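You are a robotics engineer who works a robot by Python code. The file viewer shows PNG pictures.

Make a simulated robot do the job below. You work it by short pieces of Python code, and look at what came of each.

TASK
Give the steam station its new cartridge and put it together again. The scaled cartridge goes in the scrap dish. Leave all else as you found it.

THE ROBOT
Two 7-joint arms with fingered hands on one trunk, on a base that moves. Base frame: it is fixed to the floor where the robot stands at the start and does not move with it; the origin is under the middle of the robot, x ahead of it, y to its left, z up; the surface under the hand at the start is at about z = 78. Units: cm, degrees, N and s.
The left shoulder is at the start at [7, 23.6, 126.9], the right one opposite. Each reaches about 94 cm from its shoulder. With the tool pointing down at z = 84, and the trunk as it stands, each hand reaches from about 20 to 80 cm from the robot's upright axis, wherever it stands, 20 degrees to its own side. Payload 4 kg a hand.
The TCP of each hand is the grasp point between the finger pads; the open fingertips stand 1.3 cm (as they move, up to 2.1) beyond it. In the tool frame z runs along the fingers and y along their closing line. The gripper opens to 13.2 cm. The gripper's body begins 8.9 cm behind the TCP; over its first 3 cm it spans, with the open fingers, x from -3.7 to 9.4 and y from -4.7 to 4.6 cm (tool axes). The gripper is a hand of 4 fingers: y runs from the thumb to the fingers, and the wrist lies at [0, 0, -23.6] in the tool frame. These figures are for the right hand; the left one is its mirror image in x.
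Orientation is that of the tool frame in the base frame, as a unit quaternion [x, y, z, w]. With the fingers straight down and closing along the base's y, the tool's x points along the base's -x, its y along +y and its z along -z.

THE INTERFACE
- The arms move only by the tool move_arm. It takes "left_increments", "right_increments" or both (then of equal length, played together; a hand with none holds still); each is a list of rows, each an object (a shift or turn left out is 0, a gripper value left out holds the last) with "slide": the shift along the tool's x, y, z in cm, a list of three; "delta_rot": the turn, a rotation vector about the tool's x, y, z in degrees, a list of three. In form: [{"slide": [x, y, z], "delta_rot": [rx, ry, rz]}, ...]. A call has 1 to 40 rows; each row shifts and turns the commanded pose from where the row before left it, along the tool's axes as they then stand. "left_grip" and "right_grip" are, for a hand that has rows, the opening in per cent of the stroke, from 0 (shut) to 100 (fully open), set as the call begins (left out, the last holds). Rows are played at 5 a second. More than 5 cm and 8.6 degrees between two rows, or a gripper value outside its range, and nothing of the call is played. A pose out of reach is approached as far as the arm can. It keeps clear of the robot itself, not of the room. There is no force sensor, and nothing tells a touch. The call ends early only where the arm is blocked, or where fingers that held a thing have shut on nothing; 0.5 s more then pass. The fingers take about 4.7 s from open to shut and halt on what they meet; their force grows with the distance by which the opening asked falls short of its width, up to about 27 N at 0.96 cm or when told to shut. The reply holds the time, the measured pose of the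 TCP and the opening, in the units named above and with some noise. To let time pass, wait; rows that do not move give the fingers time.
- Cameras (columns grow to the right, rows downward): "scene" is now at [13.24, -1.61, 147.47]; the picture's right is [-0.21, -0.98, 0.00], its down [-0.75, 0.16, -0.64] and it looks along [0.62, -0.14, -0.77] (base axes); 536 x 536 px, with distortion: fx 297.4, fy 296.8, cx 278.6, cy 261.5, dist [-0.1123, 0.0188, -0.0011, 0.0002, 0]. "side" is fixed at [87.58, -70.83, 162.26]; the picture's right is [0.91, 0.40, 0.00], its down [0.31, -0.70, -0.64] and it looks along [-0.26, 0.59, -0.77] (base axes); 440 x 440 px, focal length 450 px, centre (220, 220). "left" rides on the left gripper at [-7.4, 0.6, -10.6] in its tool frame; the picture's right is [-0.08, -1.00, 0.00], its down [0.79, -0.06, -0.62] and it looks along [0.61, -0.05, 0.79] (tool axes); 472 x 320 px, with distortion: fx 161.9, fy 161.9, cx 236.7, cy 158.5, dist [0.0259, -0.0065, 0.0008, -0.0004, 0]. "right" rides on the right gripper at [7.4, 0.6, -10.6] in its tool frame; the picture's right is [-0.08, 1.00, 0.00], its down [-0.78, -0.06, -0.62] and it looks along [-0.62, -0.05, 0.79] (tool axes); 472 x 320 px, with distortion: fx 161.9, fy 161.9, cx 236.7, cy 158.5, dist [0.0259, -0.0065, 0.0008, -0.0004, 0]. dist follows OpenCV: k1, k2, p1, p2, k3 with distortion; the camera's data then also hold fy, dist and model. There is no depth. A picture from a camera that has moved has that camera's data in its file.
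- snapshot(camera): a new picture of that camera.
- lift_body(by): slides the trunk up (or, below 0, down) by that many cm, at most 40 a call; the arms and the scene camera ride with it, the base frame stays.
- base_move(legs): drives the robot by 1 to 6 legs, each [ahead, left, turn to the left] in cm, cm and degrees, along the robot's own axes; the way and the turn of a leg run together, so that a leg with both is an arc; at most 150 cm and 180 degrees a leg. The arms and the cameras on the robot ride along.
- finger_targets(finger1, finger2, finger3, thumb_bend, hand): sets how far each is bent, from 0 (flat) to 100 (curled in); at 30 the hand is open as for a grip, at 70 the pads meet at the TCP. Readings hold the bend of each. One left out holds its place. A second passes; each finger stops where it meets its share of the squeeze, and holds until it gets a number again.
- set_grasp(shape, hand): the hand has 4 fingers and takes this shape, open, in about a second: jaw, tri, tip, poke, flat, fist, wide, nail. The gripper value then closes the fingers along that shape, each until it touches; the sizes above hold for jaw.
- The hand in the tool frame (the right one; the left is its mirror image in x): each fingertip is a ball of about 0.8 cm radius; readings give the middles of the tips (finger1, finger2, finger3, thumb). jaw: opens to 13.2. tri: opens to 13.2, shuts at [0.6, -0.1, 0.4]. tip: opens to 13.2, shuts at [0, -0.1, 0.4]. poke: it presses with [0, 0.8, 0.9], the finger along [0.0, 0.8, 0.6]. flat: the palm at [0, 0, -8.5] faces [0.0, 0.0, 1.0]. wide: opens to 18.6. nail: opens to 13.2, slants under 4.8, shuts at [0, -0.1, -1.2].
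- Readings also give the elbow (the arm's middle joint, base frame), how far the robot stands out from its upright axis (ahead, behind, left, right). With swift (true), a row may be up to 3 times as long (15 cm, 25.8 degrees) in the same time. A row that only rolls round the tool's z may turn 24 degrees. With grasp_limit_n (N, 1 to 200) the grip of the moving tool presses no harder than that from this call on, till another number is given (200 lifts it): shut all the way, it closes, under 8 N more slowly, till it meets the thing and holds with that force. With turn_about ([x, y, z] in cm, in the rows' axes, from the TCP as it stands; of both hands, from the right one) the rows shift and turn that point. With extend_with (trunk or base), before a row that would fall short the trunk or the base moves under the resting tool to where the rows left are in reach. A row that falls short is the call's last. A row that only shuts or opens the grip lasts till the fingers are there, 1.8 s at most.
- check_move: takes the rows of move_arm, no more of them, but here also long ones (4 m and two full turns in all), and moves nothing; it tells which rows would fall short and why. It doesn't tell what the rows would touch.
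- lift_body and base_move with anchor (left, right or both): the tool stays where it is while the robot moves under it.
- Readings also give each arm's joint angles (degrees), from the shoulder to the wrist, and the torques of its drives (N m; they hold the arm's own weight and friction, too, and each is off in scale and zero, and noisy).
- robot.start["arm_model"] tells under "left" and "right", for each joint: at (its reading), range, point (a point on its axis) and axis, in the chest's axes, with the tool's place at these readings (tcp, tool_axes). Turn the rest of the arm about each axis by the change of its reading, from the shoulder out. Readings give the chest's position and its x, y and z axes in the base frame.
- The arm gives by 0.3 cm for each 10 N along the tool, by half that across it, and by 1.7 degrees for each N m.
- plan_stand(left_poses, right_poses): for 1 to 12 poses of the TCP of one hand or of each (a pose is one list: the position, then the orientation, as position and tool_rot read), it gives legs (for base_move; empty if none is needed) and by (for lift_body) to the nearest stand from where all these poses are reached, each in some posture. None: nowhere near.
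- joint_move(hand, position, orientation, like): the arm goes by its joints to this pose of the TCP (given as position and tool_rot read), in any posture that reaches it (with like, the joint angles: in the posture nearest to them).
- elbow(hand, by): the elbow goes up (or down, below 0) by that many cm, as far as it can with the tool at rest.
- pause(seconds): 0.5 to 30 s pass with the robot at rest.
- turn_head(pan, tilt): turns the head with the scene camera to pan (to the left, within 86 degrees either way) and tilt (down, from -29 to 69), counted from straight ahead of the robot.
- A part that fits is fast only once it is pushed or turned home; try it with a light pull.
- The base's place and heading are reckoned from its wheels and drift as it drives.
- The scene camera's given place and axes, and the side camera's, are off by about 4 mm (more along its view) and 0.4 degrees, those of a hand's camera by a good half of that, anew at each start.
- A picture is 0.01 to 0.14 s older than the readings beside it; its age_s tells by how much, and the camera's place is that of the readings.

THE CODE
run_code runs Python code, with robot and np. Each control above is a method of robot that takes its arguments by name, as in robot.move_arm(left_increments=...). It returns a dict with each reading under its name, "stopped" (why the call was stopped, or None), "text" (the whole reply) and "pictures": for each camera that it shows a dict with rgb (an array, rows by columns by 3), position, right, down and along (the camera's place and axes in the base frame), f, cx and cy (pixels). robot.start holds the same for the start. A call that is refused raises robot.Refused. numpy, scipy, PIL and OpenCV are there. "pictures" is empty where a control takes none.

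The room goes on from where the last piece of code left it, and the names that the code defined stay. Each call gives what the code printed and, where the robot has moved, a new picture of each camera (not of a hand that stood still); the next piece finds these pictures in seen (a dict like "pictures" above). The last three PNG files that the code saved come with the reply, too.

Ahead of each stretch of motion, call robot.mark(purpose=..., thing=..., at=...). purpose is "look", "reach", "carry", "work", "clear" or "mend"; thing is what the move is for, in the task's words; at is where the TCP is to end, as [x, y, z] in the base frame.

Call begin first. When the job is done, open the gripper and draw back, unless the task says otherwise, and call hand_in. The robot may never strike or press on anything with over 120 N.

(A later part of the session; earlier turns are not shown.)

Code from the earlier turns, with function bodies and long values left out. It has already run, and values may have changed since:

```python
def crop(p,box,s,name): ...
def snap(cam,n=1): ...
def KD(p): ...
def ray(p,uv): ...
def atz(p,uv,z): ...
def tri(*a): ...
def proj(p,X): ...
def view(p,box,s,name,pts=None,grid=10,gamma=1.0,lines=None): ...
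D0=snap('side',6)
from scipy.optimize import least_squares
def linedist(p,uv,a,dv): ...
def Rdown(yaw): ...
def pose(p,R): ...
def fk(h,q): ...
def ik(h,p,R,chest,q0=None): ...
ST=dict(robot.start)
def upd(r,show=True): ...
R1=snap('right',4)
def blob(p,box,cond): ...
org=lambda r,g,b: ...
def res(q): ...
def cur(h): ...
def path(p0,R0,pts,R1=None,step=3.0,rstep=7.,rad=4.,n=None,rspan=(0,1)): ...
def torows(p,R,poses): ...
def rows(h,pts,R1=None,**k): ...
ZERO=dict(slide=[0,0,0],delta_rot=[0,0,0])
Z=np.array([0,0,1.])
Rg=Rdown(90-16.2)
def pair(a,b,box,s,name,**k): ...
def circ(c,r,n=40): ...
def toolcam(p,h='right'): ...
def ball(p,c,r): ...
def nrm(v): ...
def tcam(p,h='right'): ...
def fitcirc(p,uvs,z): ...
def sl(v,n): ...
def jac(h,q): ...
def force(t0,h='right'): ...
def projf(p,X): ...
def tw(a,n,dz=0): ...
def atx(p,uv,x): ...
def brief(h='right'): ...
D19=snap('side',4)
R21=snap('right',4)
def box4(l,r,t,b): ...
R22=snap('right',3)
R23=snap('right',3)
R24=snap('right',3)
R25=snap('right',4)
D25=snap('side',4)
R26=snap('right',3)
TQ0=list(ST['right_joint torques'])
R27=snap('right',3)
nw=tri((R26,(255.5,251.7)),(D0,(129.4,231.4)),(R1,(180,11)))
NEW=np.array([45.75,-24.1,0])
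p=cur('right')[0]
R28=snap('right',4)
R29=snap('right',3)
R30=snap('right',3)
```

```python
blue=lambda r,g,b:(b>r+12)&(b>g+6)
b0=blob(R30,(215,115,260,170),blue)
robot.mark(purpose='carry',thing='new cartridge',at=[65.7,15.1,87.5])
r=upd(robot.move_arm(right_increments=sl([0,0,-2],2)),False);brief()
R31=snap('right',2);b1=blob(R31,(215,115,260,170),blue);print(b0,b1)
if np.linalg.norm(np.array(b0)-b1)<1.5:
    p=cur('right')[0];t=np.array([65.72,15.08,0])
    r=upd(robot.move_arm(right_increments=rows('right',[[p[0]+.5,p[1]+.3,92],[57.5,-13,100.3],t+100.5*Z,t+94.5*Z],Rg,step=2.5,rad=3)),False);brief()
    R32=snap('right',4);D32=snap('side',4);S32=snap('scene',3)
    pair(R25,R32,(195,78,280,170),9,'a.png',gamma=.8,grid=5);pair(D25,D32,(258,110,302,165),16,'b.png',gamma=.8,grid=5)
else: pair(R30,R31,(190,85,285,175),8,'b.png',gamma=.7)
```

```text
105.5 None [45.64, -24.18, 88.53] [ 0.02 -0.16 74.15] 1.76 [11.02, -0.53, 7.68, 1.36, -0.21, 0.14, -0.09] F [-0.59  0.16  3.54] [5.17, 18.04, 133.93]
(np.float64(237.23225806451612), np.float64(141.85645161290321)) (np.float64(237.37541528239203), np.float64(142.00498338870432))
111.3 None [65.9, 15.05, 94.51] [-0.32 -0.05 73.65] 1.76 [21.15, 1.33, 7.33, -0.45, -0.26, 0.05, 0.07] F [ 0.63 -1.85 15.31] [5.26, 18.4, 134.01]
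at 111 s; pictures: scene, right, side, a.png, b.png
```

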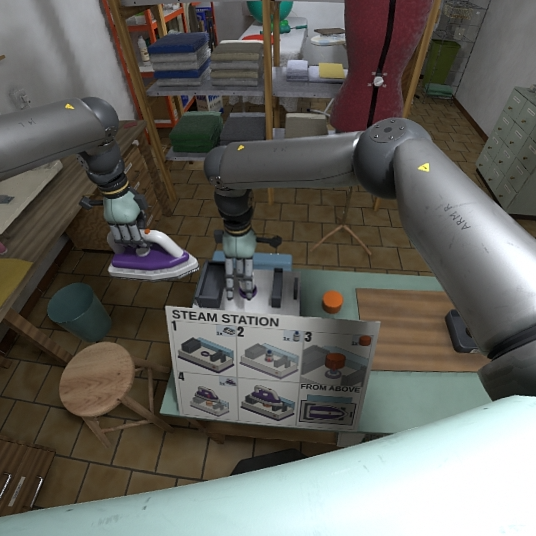

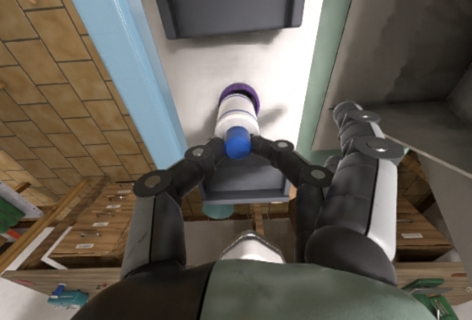

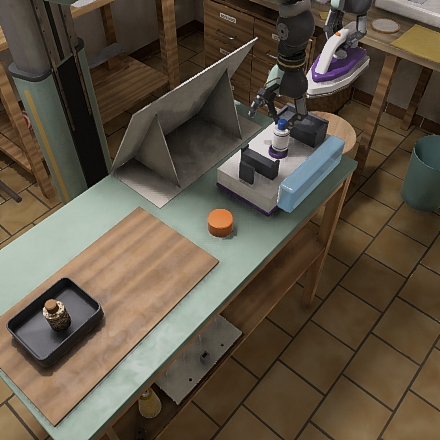

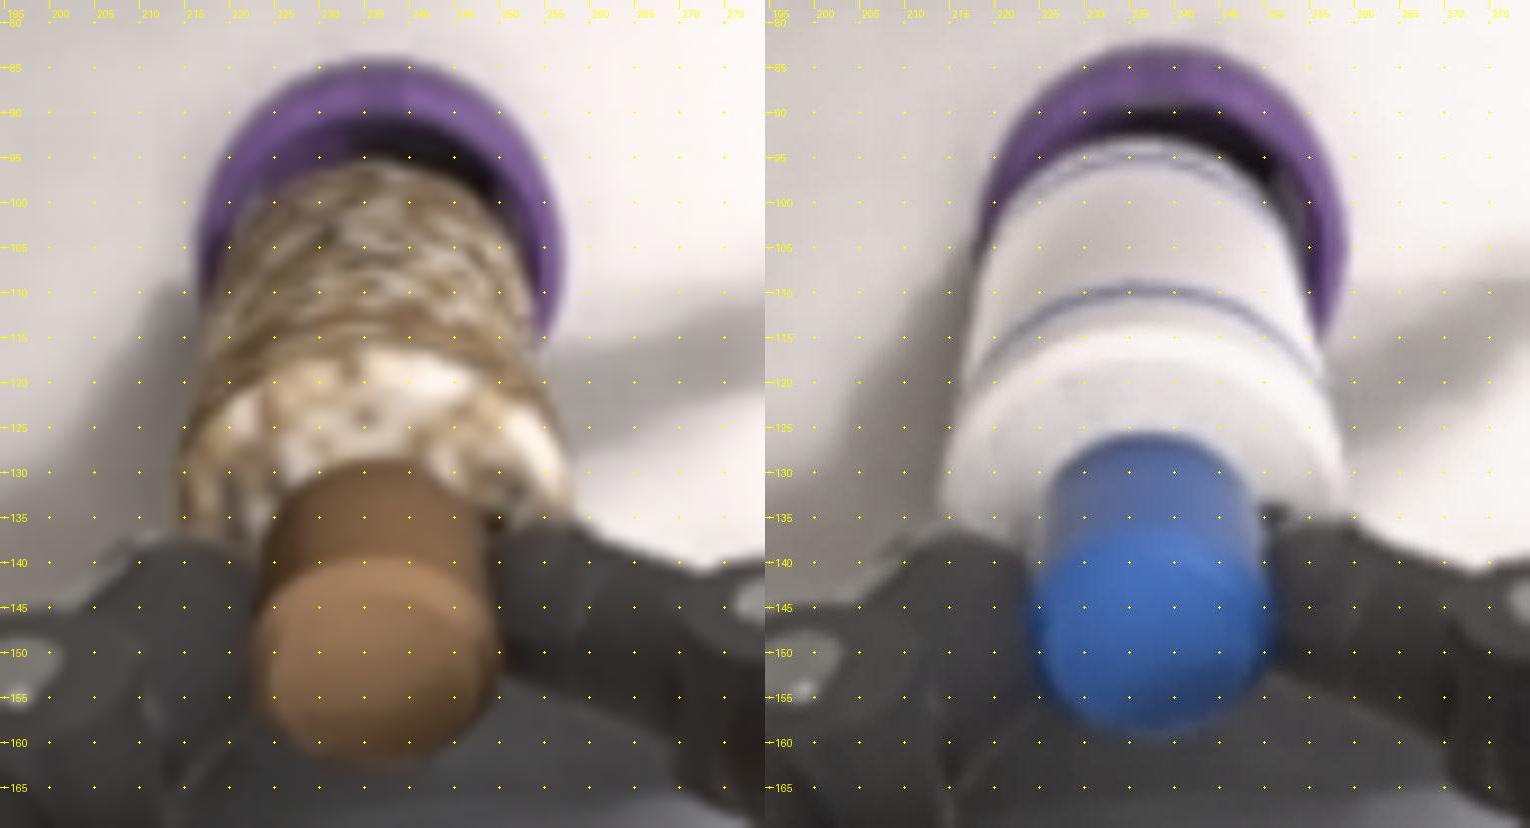

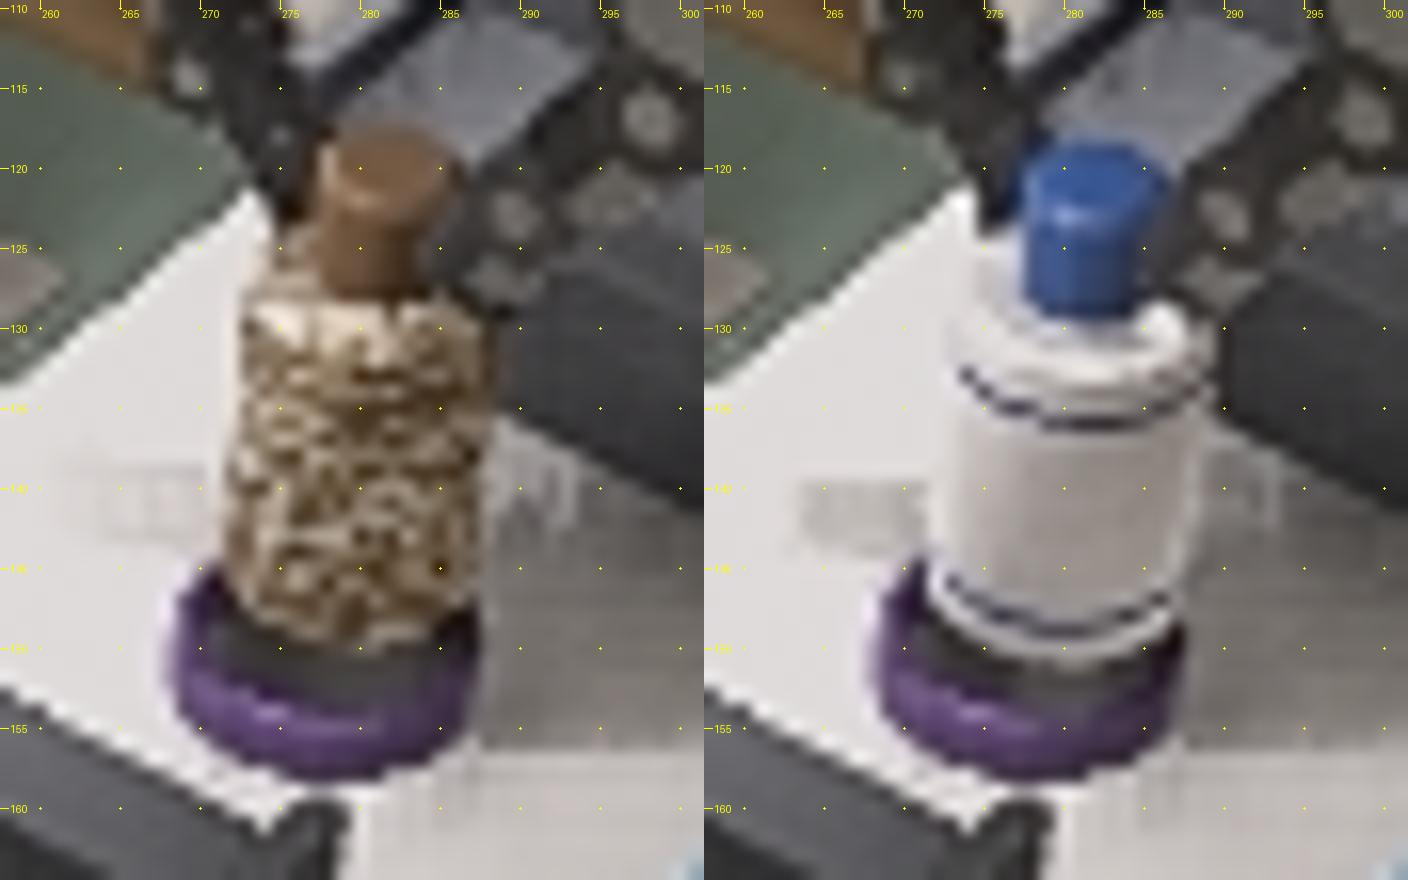

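```python
T=tcam(R32)
for z in(8.3,8.5,8.7): print('ring',z,fitcirc(T,[(218.2,104),(259.4,104),(238.5,85.3),(224,90.5),(253.5,90.5)],z),'inner near edge',atz(T,(238.5,88.7),z))
for z in(7.5,7.7,7.9): print('foot',z,fitcirc(T,[(236.3,92.8),(228,95),(244.8,95),(222.5,100),(250.3,100)],z),atz(T,(236.3,92.8),z))
for z in(1.5,1.7): print('shoulder',z,fitcirc(T,[(214,133),(259,133),(236.5,113.5)],z))
for z in(-.7,-.5): print('knob',z,fitcirc(T,box4(224,251,136.3,159.3),z))
print('old in well: ring',fitcirc(T,[(208.8,135),(265.7,135),(237,110.8),(222,156),(252,156)],1.5),'shoulder',fitcirc(T,[(214.2,136),(259.8,135),(237,116.2)],1.5),'knob',fitcirc(T,box4(223.3,250.7,139,161.8),-.6))
```

```text
ring 8.3 (array([0.29, 0.26, 2.45]), 0.031) inner near edge [2.34 0.38 8.3 ]
ring 8.5 (array([0.22, 0.26, 2.48]), 0.031) inner near edge [2.29 0.38 8.5 ]
ring 8.7 (array([0.14, 0.26, 2.5 ]), 0.031) inner near edge [2.24 0.37 8.7 ]
foot 7.5 (array([ 0.24, -0.01,  1.93]), 0.0) [2.16 0.12 7.5 ]
foot 7.7 (array([ 0.16, -0.02,  1.95]), 0.0) [2.1  0.12 7.7 ]
foot 7.9 (array([ 0.08, -0.03,  1.97]), 0.0) [2.04 0.11 7.9 ]
shoulder 1.5 (array([0.43, 0.03, 1.91]), 0.0)
shoulder 1.7 (array([0.31, 0.02, 1.95]), 0.0)
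knob -0.7 (array([0.55, 0.12, 1.02]), 0.011)
knob -0.5 (array([0.41, 0.11, 1.04]), 0.011)
old in well: ring (array([0.14, 0.06, 2.43]), 0.015) shoulder (array([0.16, 0.05, 1.96]), 0.0) knob (array([0.25, 0.06, 1.05]), 0.007)
at 111 s; pictures: none, as the robot has not moved
```

```python
TQ0=list(ST['right_joint torques'])
robot.mark(purpose='work',thing='new cartridge',at=[65.65,15.1,87.6])
for rr in[sl([0,.26,.3],1)+sl([0,0,1.5],3),sl([0,0,4.4],5),sl([0,0,.8],2),sl([0,0,.4],1),sl([0,0,.3],1)]:
    r=upd(robot.move_arm(right_increments=rr),False);brief()
    q=snap('right');b=blob(q,(215,122,260,170),lambda r,g,b:(b>r+12)&(b>g+6)&(g>r));print(b)
    if force(TQ0)[0][2]<-6 or r['stopped'] or np.linalg.norm(np.array(b)-b1)>3.5: break
R33=snap('right',3);D33=snap('side',3)
pair(R23,R33,(195,90,280,175),9,'a.png',gamma=.8,grid=5);pair(D19,D33,(258,125,302,165),16,'b.png',gamma=.8,grid=5)
```

```text
112.4 None [65.58, 15.17, 92.78] [-0.32 -0.05 73.65] 1.76 [21.37, 0.75, 6.92, -0.32, -0.18, 0.03, 0.01] F [ 0.19  0.17 -0.62] [5.27, 18.41, 134.01]
(np.float64(237.3892365456821), np.float64(143.20400500625783))
113.8 None [65.56, 14.96, 88.19] [-0.25  0.05 73.65] 1.76 [20.72, 0.67, 6.51, -0.23, -0.1, 0.09, -0.01] F [ 0.2   0.42 -2.13] [5.29, 18.43, 134.01]
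(np.float64(237.3657587548638), np.float64(142.80155642023345))
114.3 None [65.76, 15.2, 87.66] [-0.5   0.09 73.49] 1.76 [17.68, -1.25, 5.48, 0.24, -0.02, 0.49, -0.1] F [-0.91  1.45 -7.15] [5.26, 18.41, 134.03]
(np.float64(237.33290322580646), np.float64(142.71612903225807))
at 114 s; pictures: scene, right, side, a.png, b.png
```

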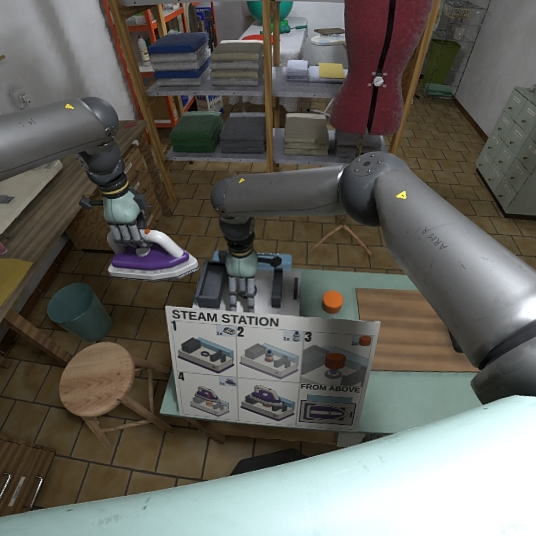

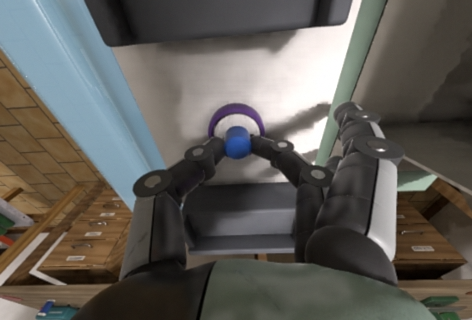

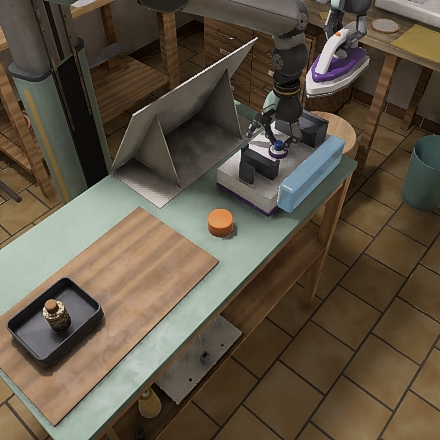

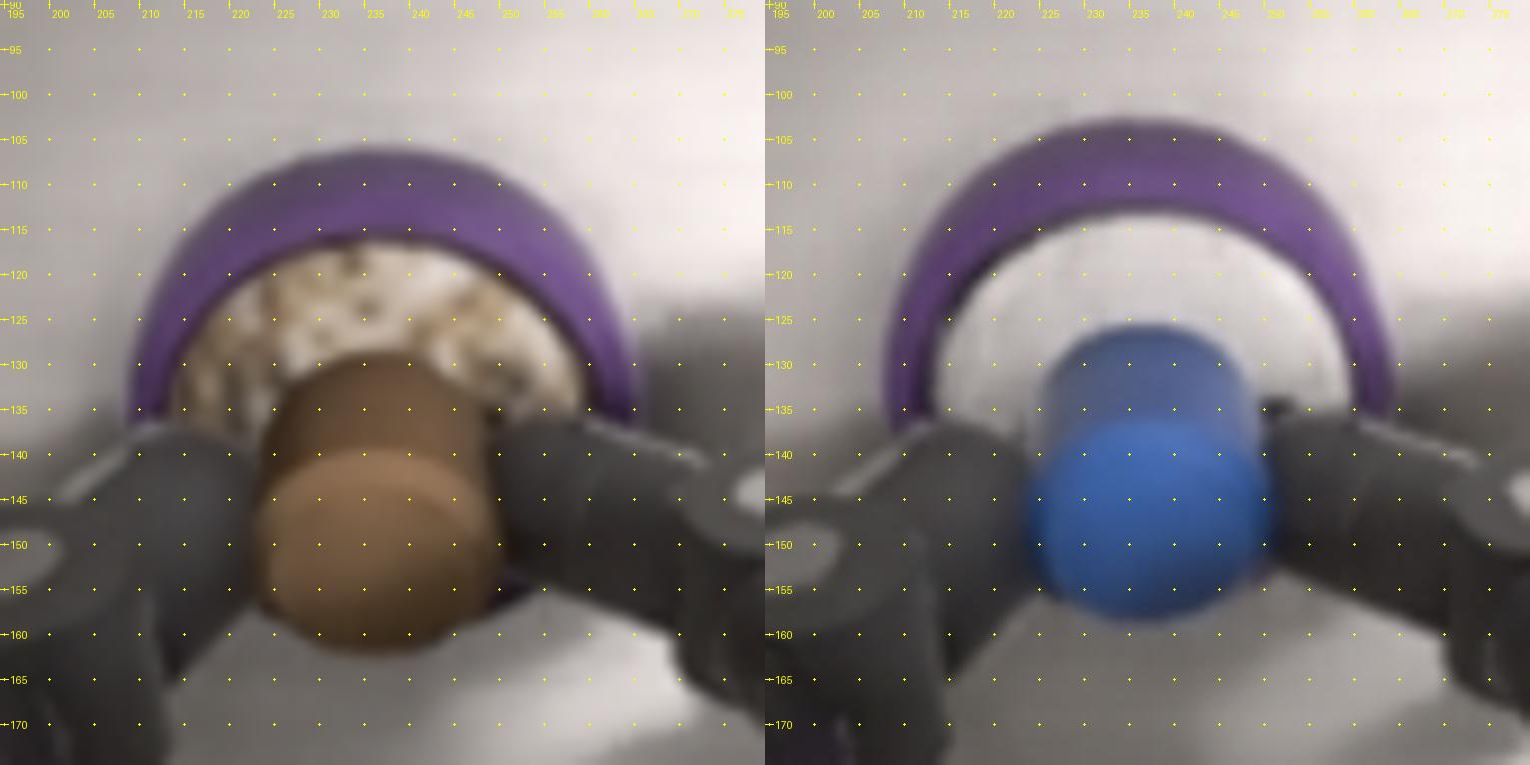

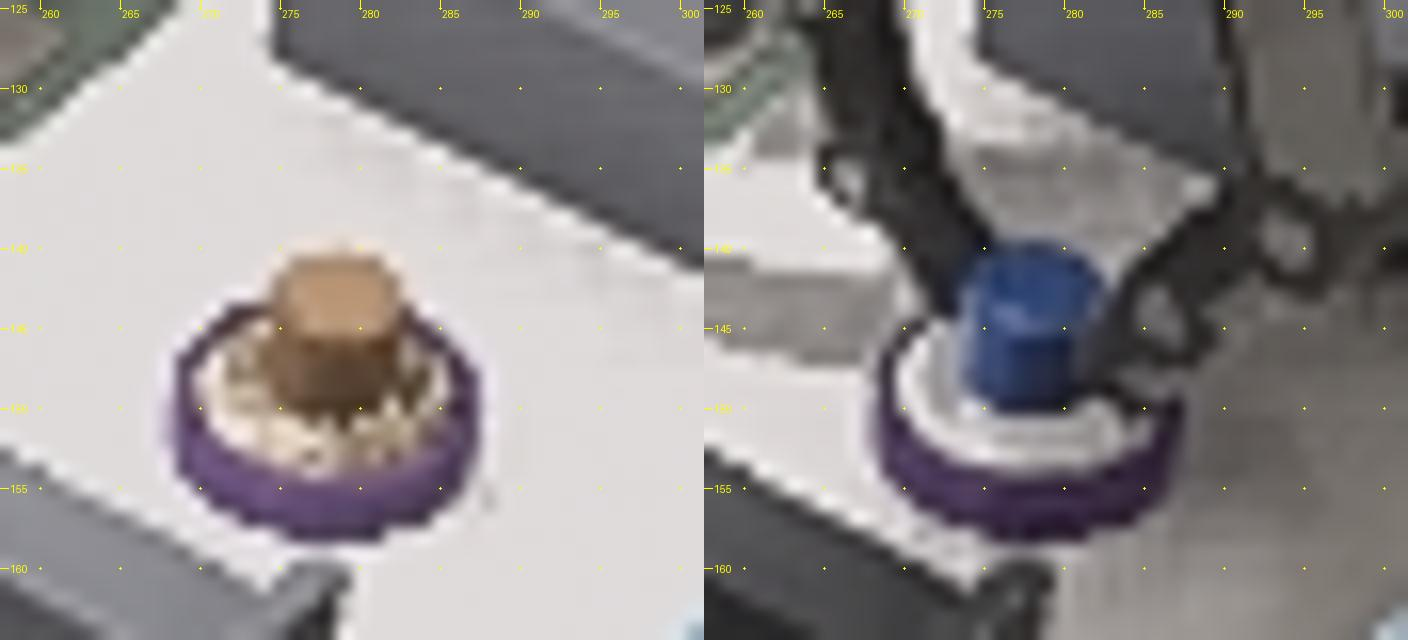

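```python
r=upd(robot.move_arm(right_increments=sl([0,0,.55],2)),False);brief()
R34=snap('right',3);D34=snap('side',3)
pair(R33,R34,(195,90,280,175),9,'a.png',gamma=.8,grid=5);pair(D33,D34,(258,125,302,165),16,'b.png',gamma=.8,grid=5)
```

```text
115.1 None [65.78, 15.01, 87.53] [-0.48 -0.07 73.58] 1.79 [14.65, -0.67, 4.36, 1.38, -0.08, 0.47, -0.1] F [ -1.01   1.34 -12.83] [5.17, 18.44, 133.94]
at 115 s; pictures: scene, side, a.png, b.png
```

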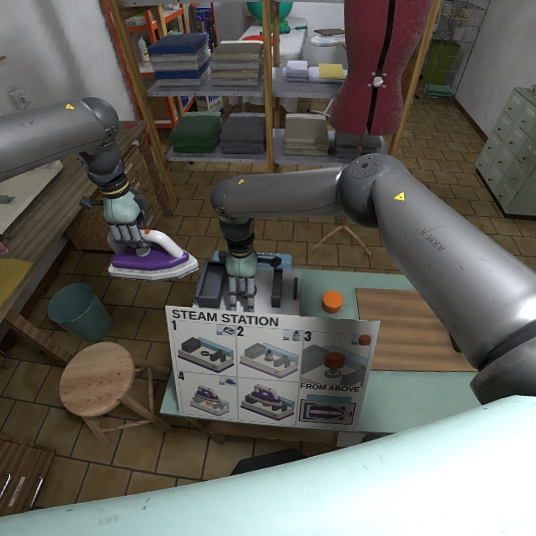

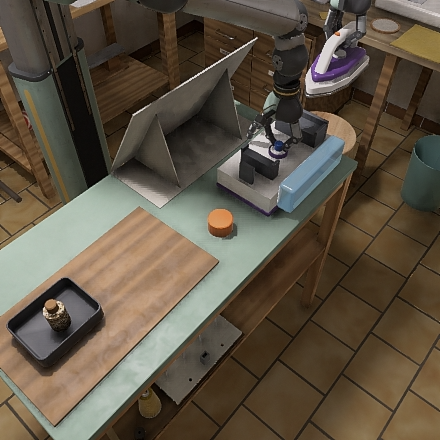

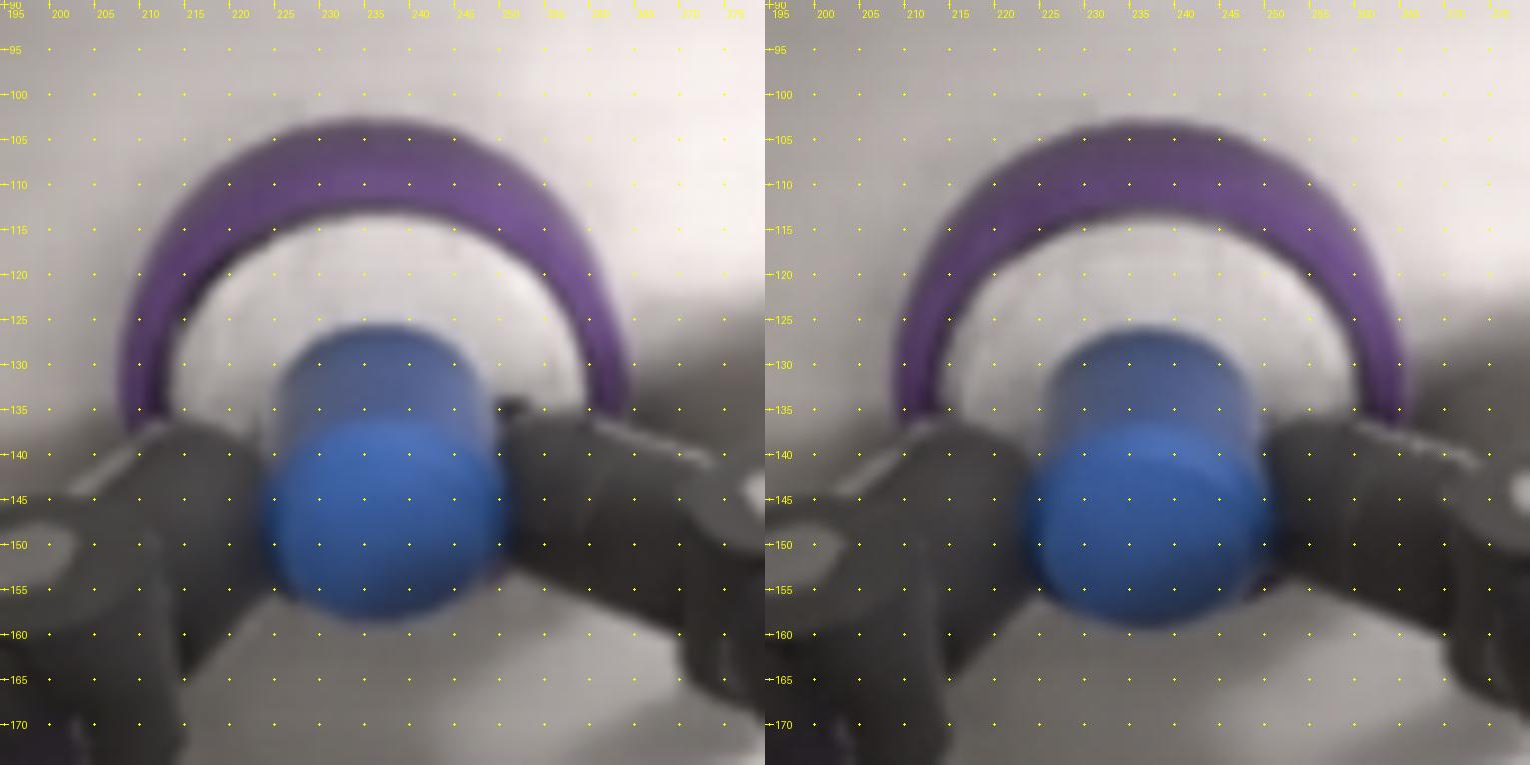

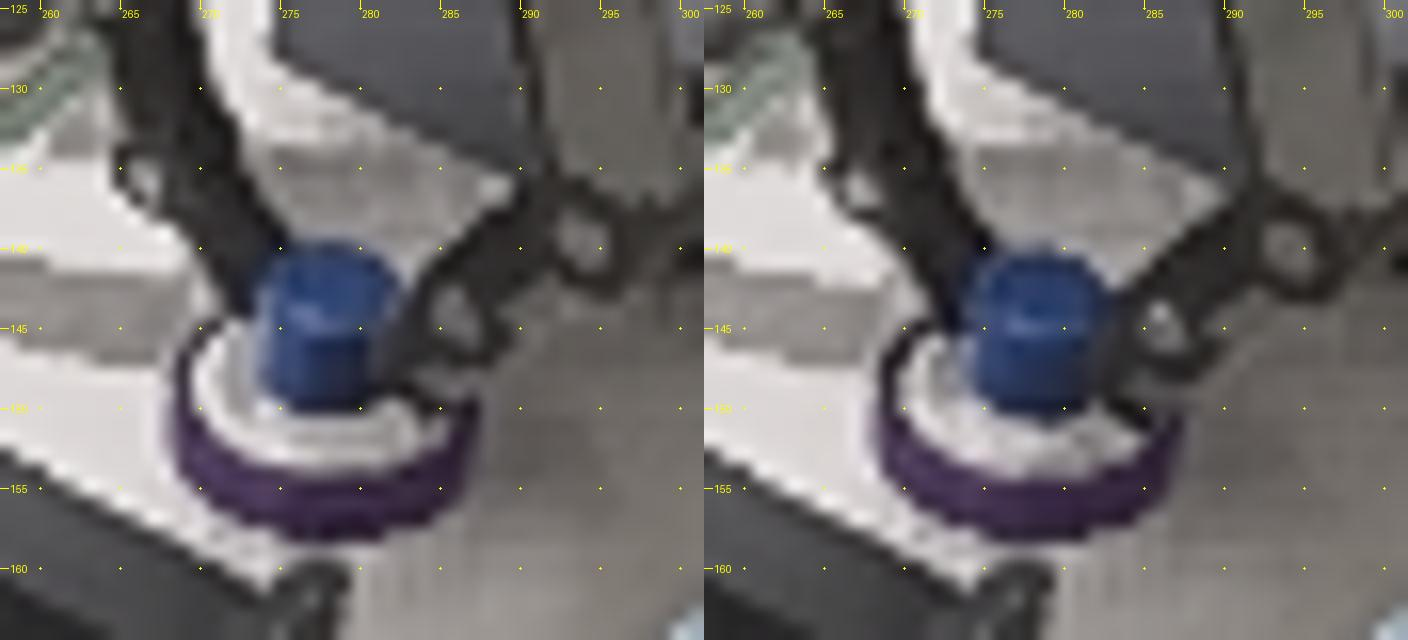

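```python
r=upd(robot.move_arm(right_increments=sl([0,0,-.95],3)),False);brief()
R35=snap('right',3);D35=snap('side',3)
pair(R34,R35,(195,90,280,175),9,'a.png',gamma=.8,grid=5);pair(D34,D35,(258,125,302,165),16,'b.png',gamma=.8,grid=5)
```

```text
116.0 None [65.63, 15.12, 87.81] [-0.41  0.02 73.58] 1.74 [20.19, -0.24, 6.98, -0.15, -0.37, 0.4, 0.02] F [-1.38  0.43 -0.95] [5.34, 18.42, 133.95]
at 116 s; pictures: scene, right, side, a.png, b.png
```

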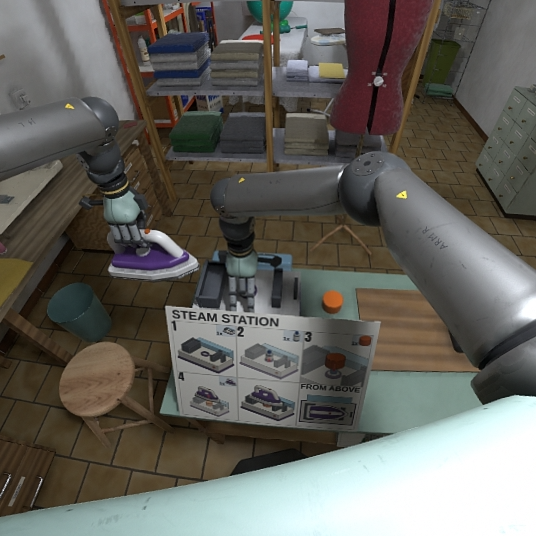

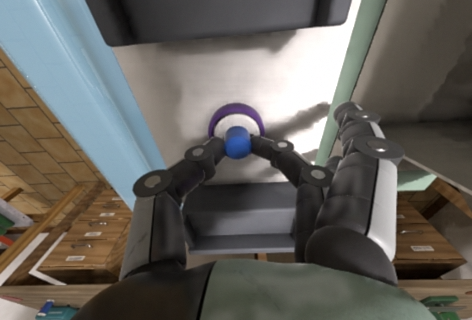

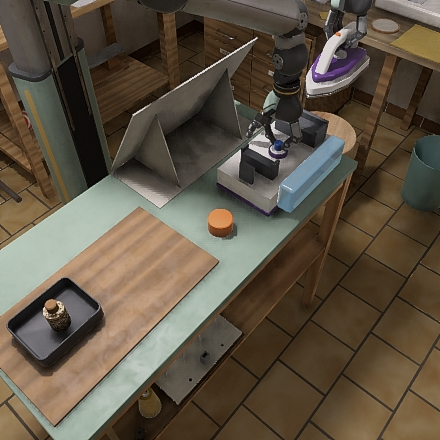

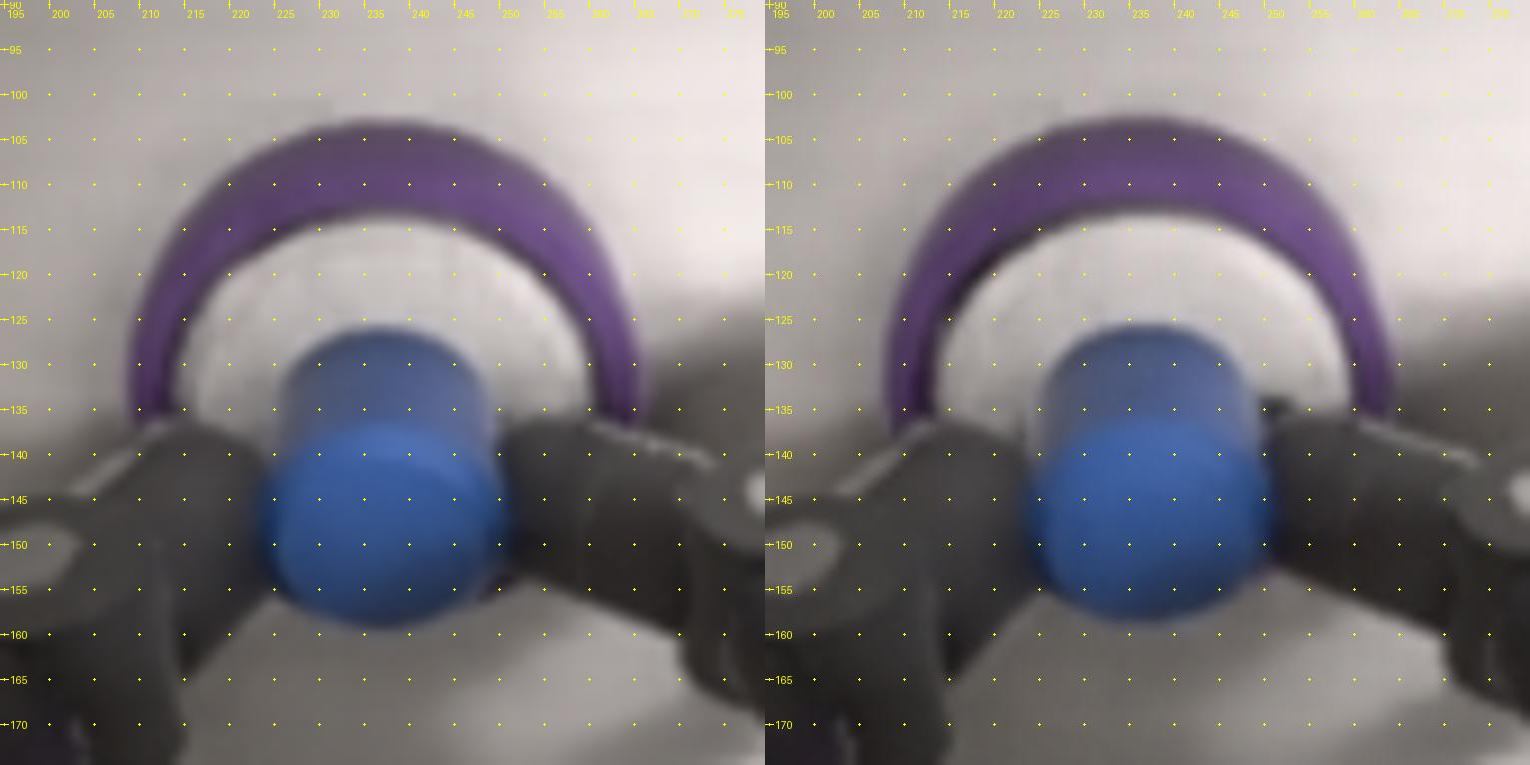

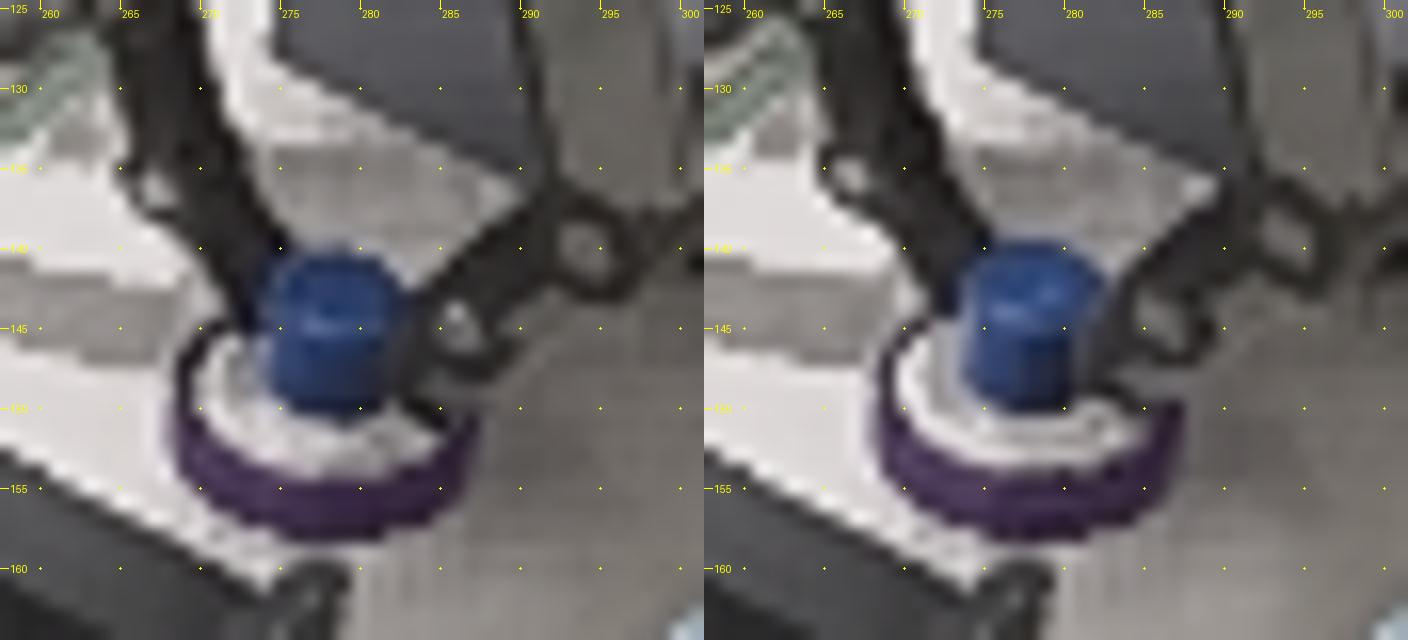

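```python
def shift(a,b,mask):
    A=a['rgb'].mean(2).astype(np.float32);B=b['rgb'].mean(2).astype(np.float32);v,u=np.nonzero(mask)
    from scipy.ndimage import map_coordinates
    r=least_squares(lambda q:q[2]*map_coordinates(B,[v+q[1],u+q[0]],order=3)+q[3]-A[v,u],[.01,.01,1,0],diff_step=None);return r.x[:2]
vv,uu=np.mgrid[:320,:472];rad=np.hypot(uu-237,(vv-135)*1.08)
print('old, on gripping: shoulder',shift(R22,R23,(rad<19)&(vv<130)),'ring',shift(R22,R23,(rad>27)&(rad<35)&(vv<122)))
print('new, press->pull: shoulder edge/knob',shift(R34,R35,(np.hypot(uu-237,vv-136)<15)&(vv<133)),'ring',shift(R34,R35,(rad>29)&(rad<39)&(vv<120)))
print('new, 7N->pull: knob',shift(R33,R35,(np.hypot(uu-237,vv-136)<15)&(vv<133)),'ring',shift(R33,R35,(rad>29)&(rad<39)&(vv<120)))
```

```text
old, on gripping: shoulder [-0.23  0.03] ring [-0.15  0.13]
new, press->pull: shoulder edge/knob [-0.04 -0.09] ring [-0.97 -0.33]
new, 7N->pull: knob [0.01 0.01] ring [ 0.01 -0.1 ]
at 116 s; pictures: none, as the robot has not moved
```

```python
r=upd(robot.move_arm(right_increments=sl([0,0,-.3],1)),False);brief()
R36=snap('right',3);D36=snap('side',3)
mk=(np.hypot(uu-237,vv-136)<15)&(vv<133);mr=(rad>29)&(rad<39)&(vv<120);mb=(abs(uu-237)<40)&(abs(vv-184)<6)
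for a in(R33,R34,R36): print('vs unloaded: knob',shift(R35,a,mk),'ring',shift(R35,a,mr),'heel block foot',shift(R35,a,mb))
print('old, 1 cm up: knob',shift(R23,R24,(rad<15)&(vv<133)),'ring',shift(R23,R24,(rad>27)&(rad<38)&(vv<120)))
pair(D35,D36,(258,125,302,165),16,'b.png',gamma=.8,grid=5)
```

```text
116.5 None [65.74, 15.13, 88.1] [-0.44  0.18 73.58] 1.74 [20.47, -0.37, 7.06, 0.15, -0.2, 0.43, -0.04] F [-1.25  0.94 -1.  ] [5.32, 18.43, 133.96]
vs unloaded: knob [0.01 0.  ] ring [-0.   0.1] heel block foot [0.01 0.13]
vs unloaded: knob [0.05 0.07] ring [1.21 0.37] heel block foot [-0.06  0.86]
vs unloaded: knob [ 0.02 -0.09] ring [-0.01 -1.21] heel block foot [ 0.15 -1.48]
old, 1 cm up: knob [-0.01  0.05] ring [-0.01 -0.65]
at 117 s; pictures: scene, side, b.png
```

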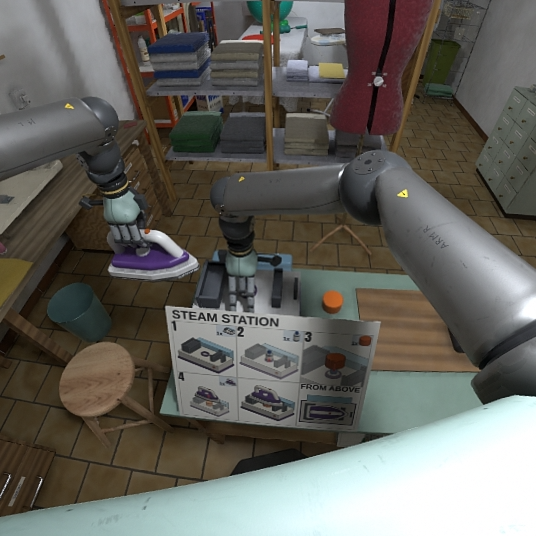

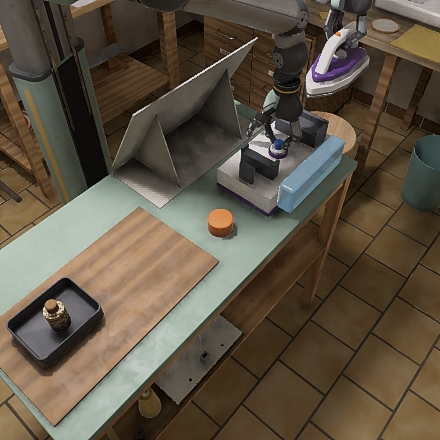

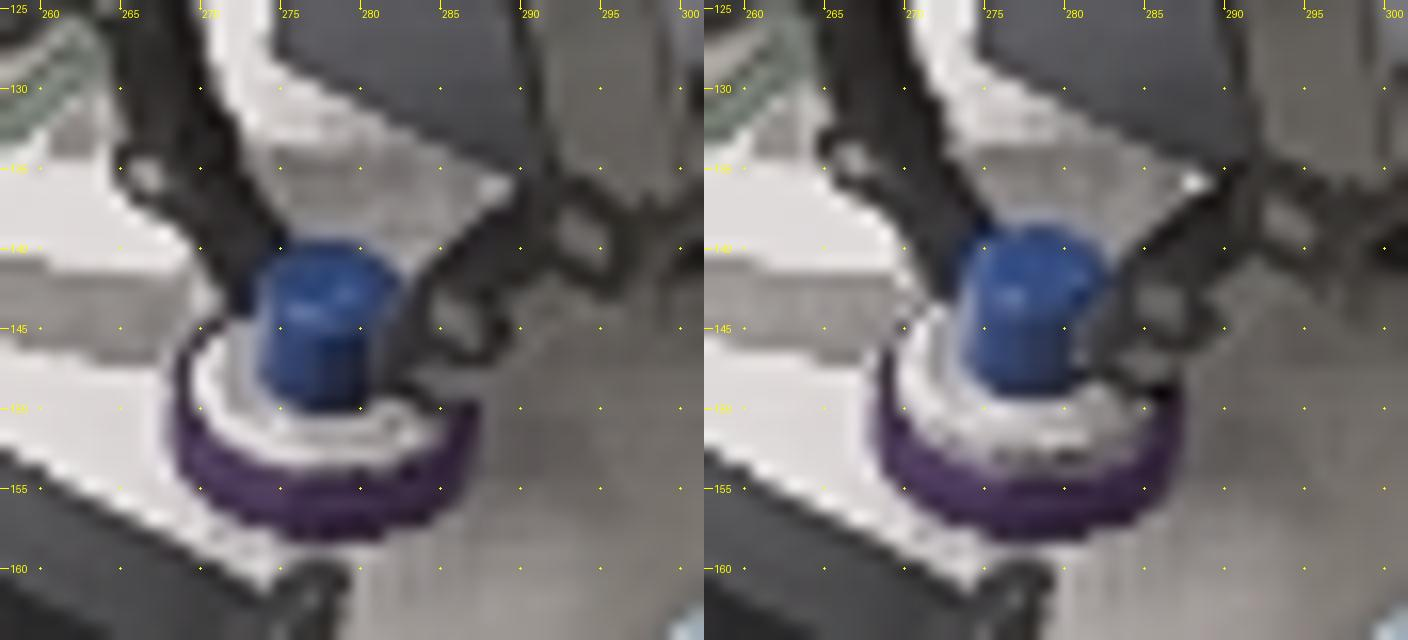

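```python
r=upd(robot.move_arm(right_increments=sl([.08,-.05,.3],1)+sl([0,0,1.6],4),right_grip=0,grasp_limit_n=24),False);brief();print(ST['right_fingertips'])
R37=snap('right',3);D37=snap('side',3)
print('vs unloaded: knob',shift(R35,R37,mk),'ring',shift(R35,R37,mr),'heel block foot',shift(R35,R37,mb))
pair(R23,R37,(195,90,280,175),9,'a.png',gamma=.8,grid=5);pair(D19,D37,(258,125,302,165),16,'b.png',gamma=.8,grid=5)
```

```text
117.8 None [65.92, 15.13, 87.37] [-0.55 -0.16 73.49] 2.04 [8.91, -1.56, 2.15, 1.45, 0.28, 0.52, -0.14] F [ -0.18   2.37 -24.13] [5.0, 18.47, 133.98]
[[2.29, 7.87, 0.29], [0.02, 1.54, 0.26], [-2.32, 8.41, 0.22], [0.06, -1.57, 0.23]]
vs unloaded: knob [0.07 0.13] ring [0.67 0.07] heel block foot [0.01 1.73]
at 118 s; pictures: scene, right, side, a.png, b.png
```

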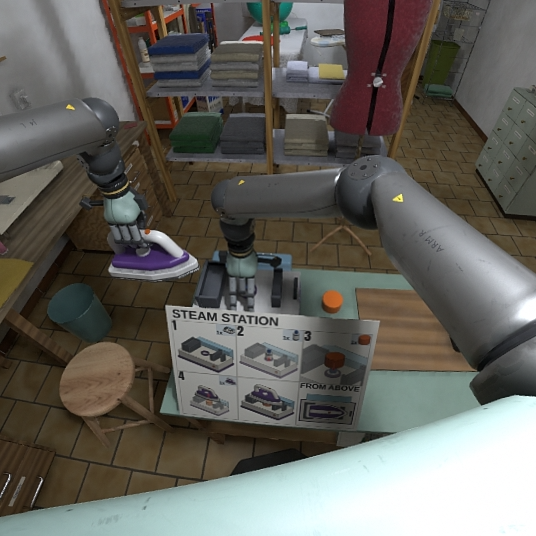

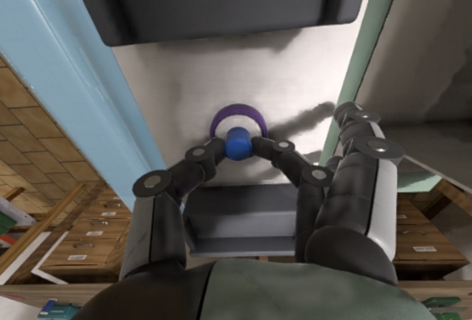

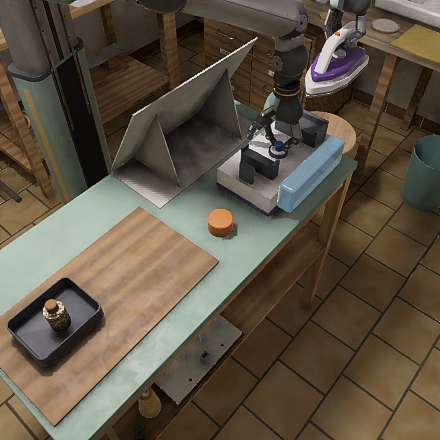

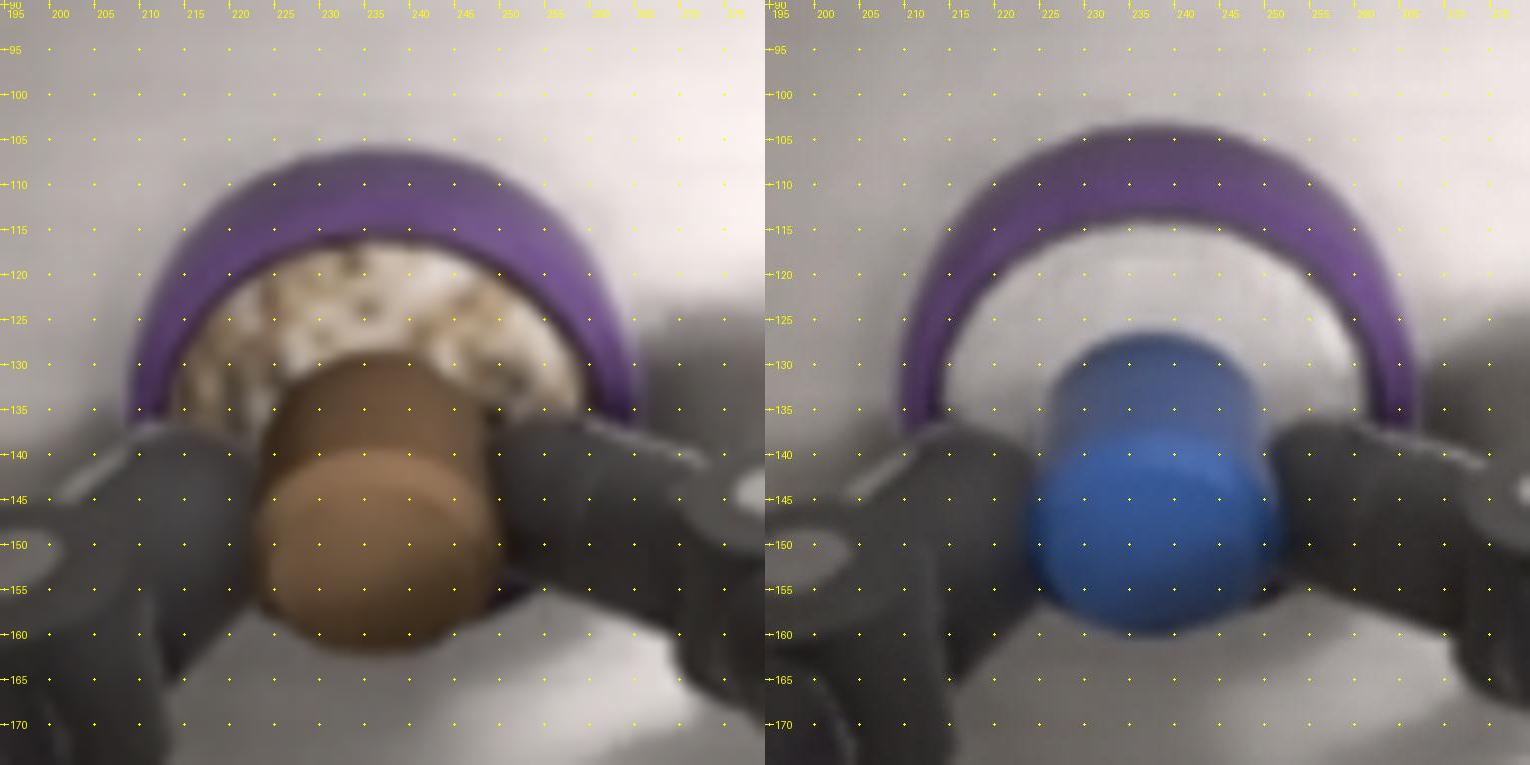

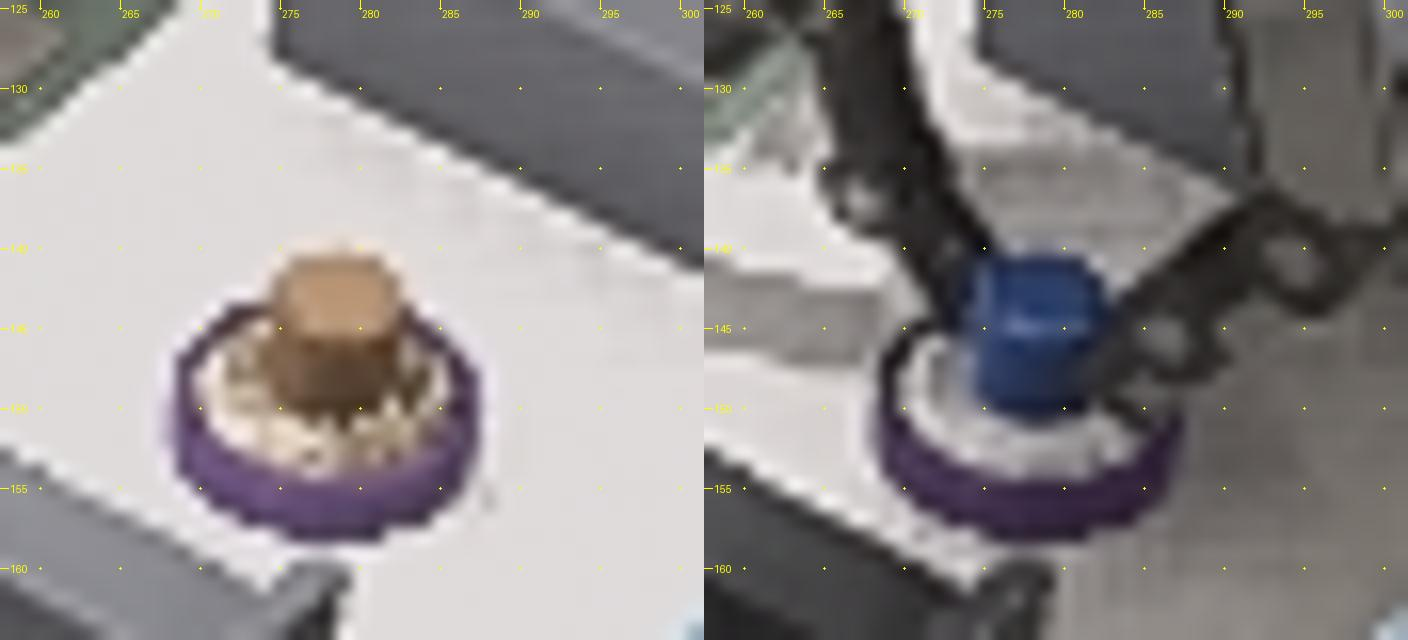

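```python
from scipy.ndimage import map_coordinates,gaussian_filter
def shift(a,b,mask,ch=None):
    f=(lambda p:p['rgb'].astype(float).mean(2)) if ch is None else ch
    A=gaussian_filter(f(a),.7);B=gaussian_filter(f(b),.7);v,u=np.nonzero(mask)
    r=least_squares(lambda q:q[2]*map_coordinates(B,[v+q[1],u+q[0]],order=3)+q[3]-A[v,u],[.01,.01,1,0]);return r.x[:2]
ms=(rad<19)&(vv<130);mo=(rad>27)&(rad<35)&(vv<122)
print('old gripped: shoulder',shift(R22,R23,ms),'ring',shift(R22,R23,mo))
print('old 1cm up: shoulder',shift(R23,R24,ms),'ring',shift(R23,R24,mo))
for n,a in(('7N',R33),('13N',R34),('up',R36),('24N',R37)): print(n,'knob',shift(R35,a,mk),'ring',shift(R35,a,mr),'heel',shift(R35,a,mb))
def bc(p):
    a=p['rgb'][134:155,268:288].astype(float);w=np.clip((a[...,2]-a[...,0])/(a.sum(2)+1)-.06,0,.1)*(a[...,1]>a[...,0]);v,u=np.mgrid[134:155,268:288];return np.array([(w*u).sum(),(w*v).sum()])/w.sum()
for n,a in(('7N',D33),('13N',D34),('0',D35),('up',D36),('24N',D37)): print(n,bc(a))
```

```text
old gripped: shoulder [-1.18  0.34] ring [-0.31  0.23]
old 1cm up: shoulder [ 0.01 -0.1 ] ring [ 0.   -3.26]
7N knob [0. 0.] ring [-0.08  0.25] heel [0.05 0.32]
13N knob [0.17 0.4 ] ring [1.33 0.49] heel [-1.22  1.19]
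up knob [ 0.02 -0.12] ring [-0.09 -1.31] heel [ 3.29 -1.91]
24N knob [0.99 0.88] ring [2.23 0.79] heel [-1.15  1.94]
7N [277.48 144.53]
13N [278.   145.09]
0 [277.44 144.37]
up [277.61 143.43]
24N [277.98 145.03]
at 118 s; pictures: none, as the robot has not moved
```

```python
robot.mark(purpose='clear',thing='new cartridge',at=[65.6,15,91.6])
r=upd(robot.move_arm(right_increments=sl([0,0,-.95],2)),False);brief()
r=upd(robot.move_arm(right_increments=[ZERO],right_grip=36,grasp_limit_n=200),False);brief()
print(bc(snap('side',3)))
r=upd(robot.move_arm(right_increments=sl([0,0,-4.3],3),right_grip=58),False);brief()
R38=snap('right',3);D38=snap('side',3);print(bc(D38))
pair(R21,R38,(200,80,280,150),9,'a.png',grid=5);pair(D19,D38,(258,125,302,165),16,'b.png',gamma=.8,grid=5)
```

```text
118.4 None [65.86, 15.11, 87.35] [-0.39 -0.14 73.58] 2.04 [17.66, 0.88, 4.95, 0.13, -0.44, 0.08, 0.0] F [-0.24 -0.5  -7.4 ] [5.4, 18.46, 133.93]
120.3 None [65.66, 15.16, 87.14] [-0.25  0.05 73.58] 4.9 [20.11, -0.09, 5.98, -0.45, -0.15, 0.12, -0.09] F [ 0.1   0.33 -3.36] [5.33, 18.45, 133.98]
[278.23 145.45]
121.3 None [65.56, 15.01, 91.4] [-0.25  0.05 73.58] 7.53 [20.31, -0.08, 6.73, -0.73, -0.26, 0.14, -0.13] F [-0.21  0.17 -1.66] [5.32, 18.45, 133.97]
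[278.5  145.18]
at 121 s; pictures: scene, right, side, a.png, b.png
```

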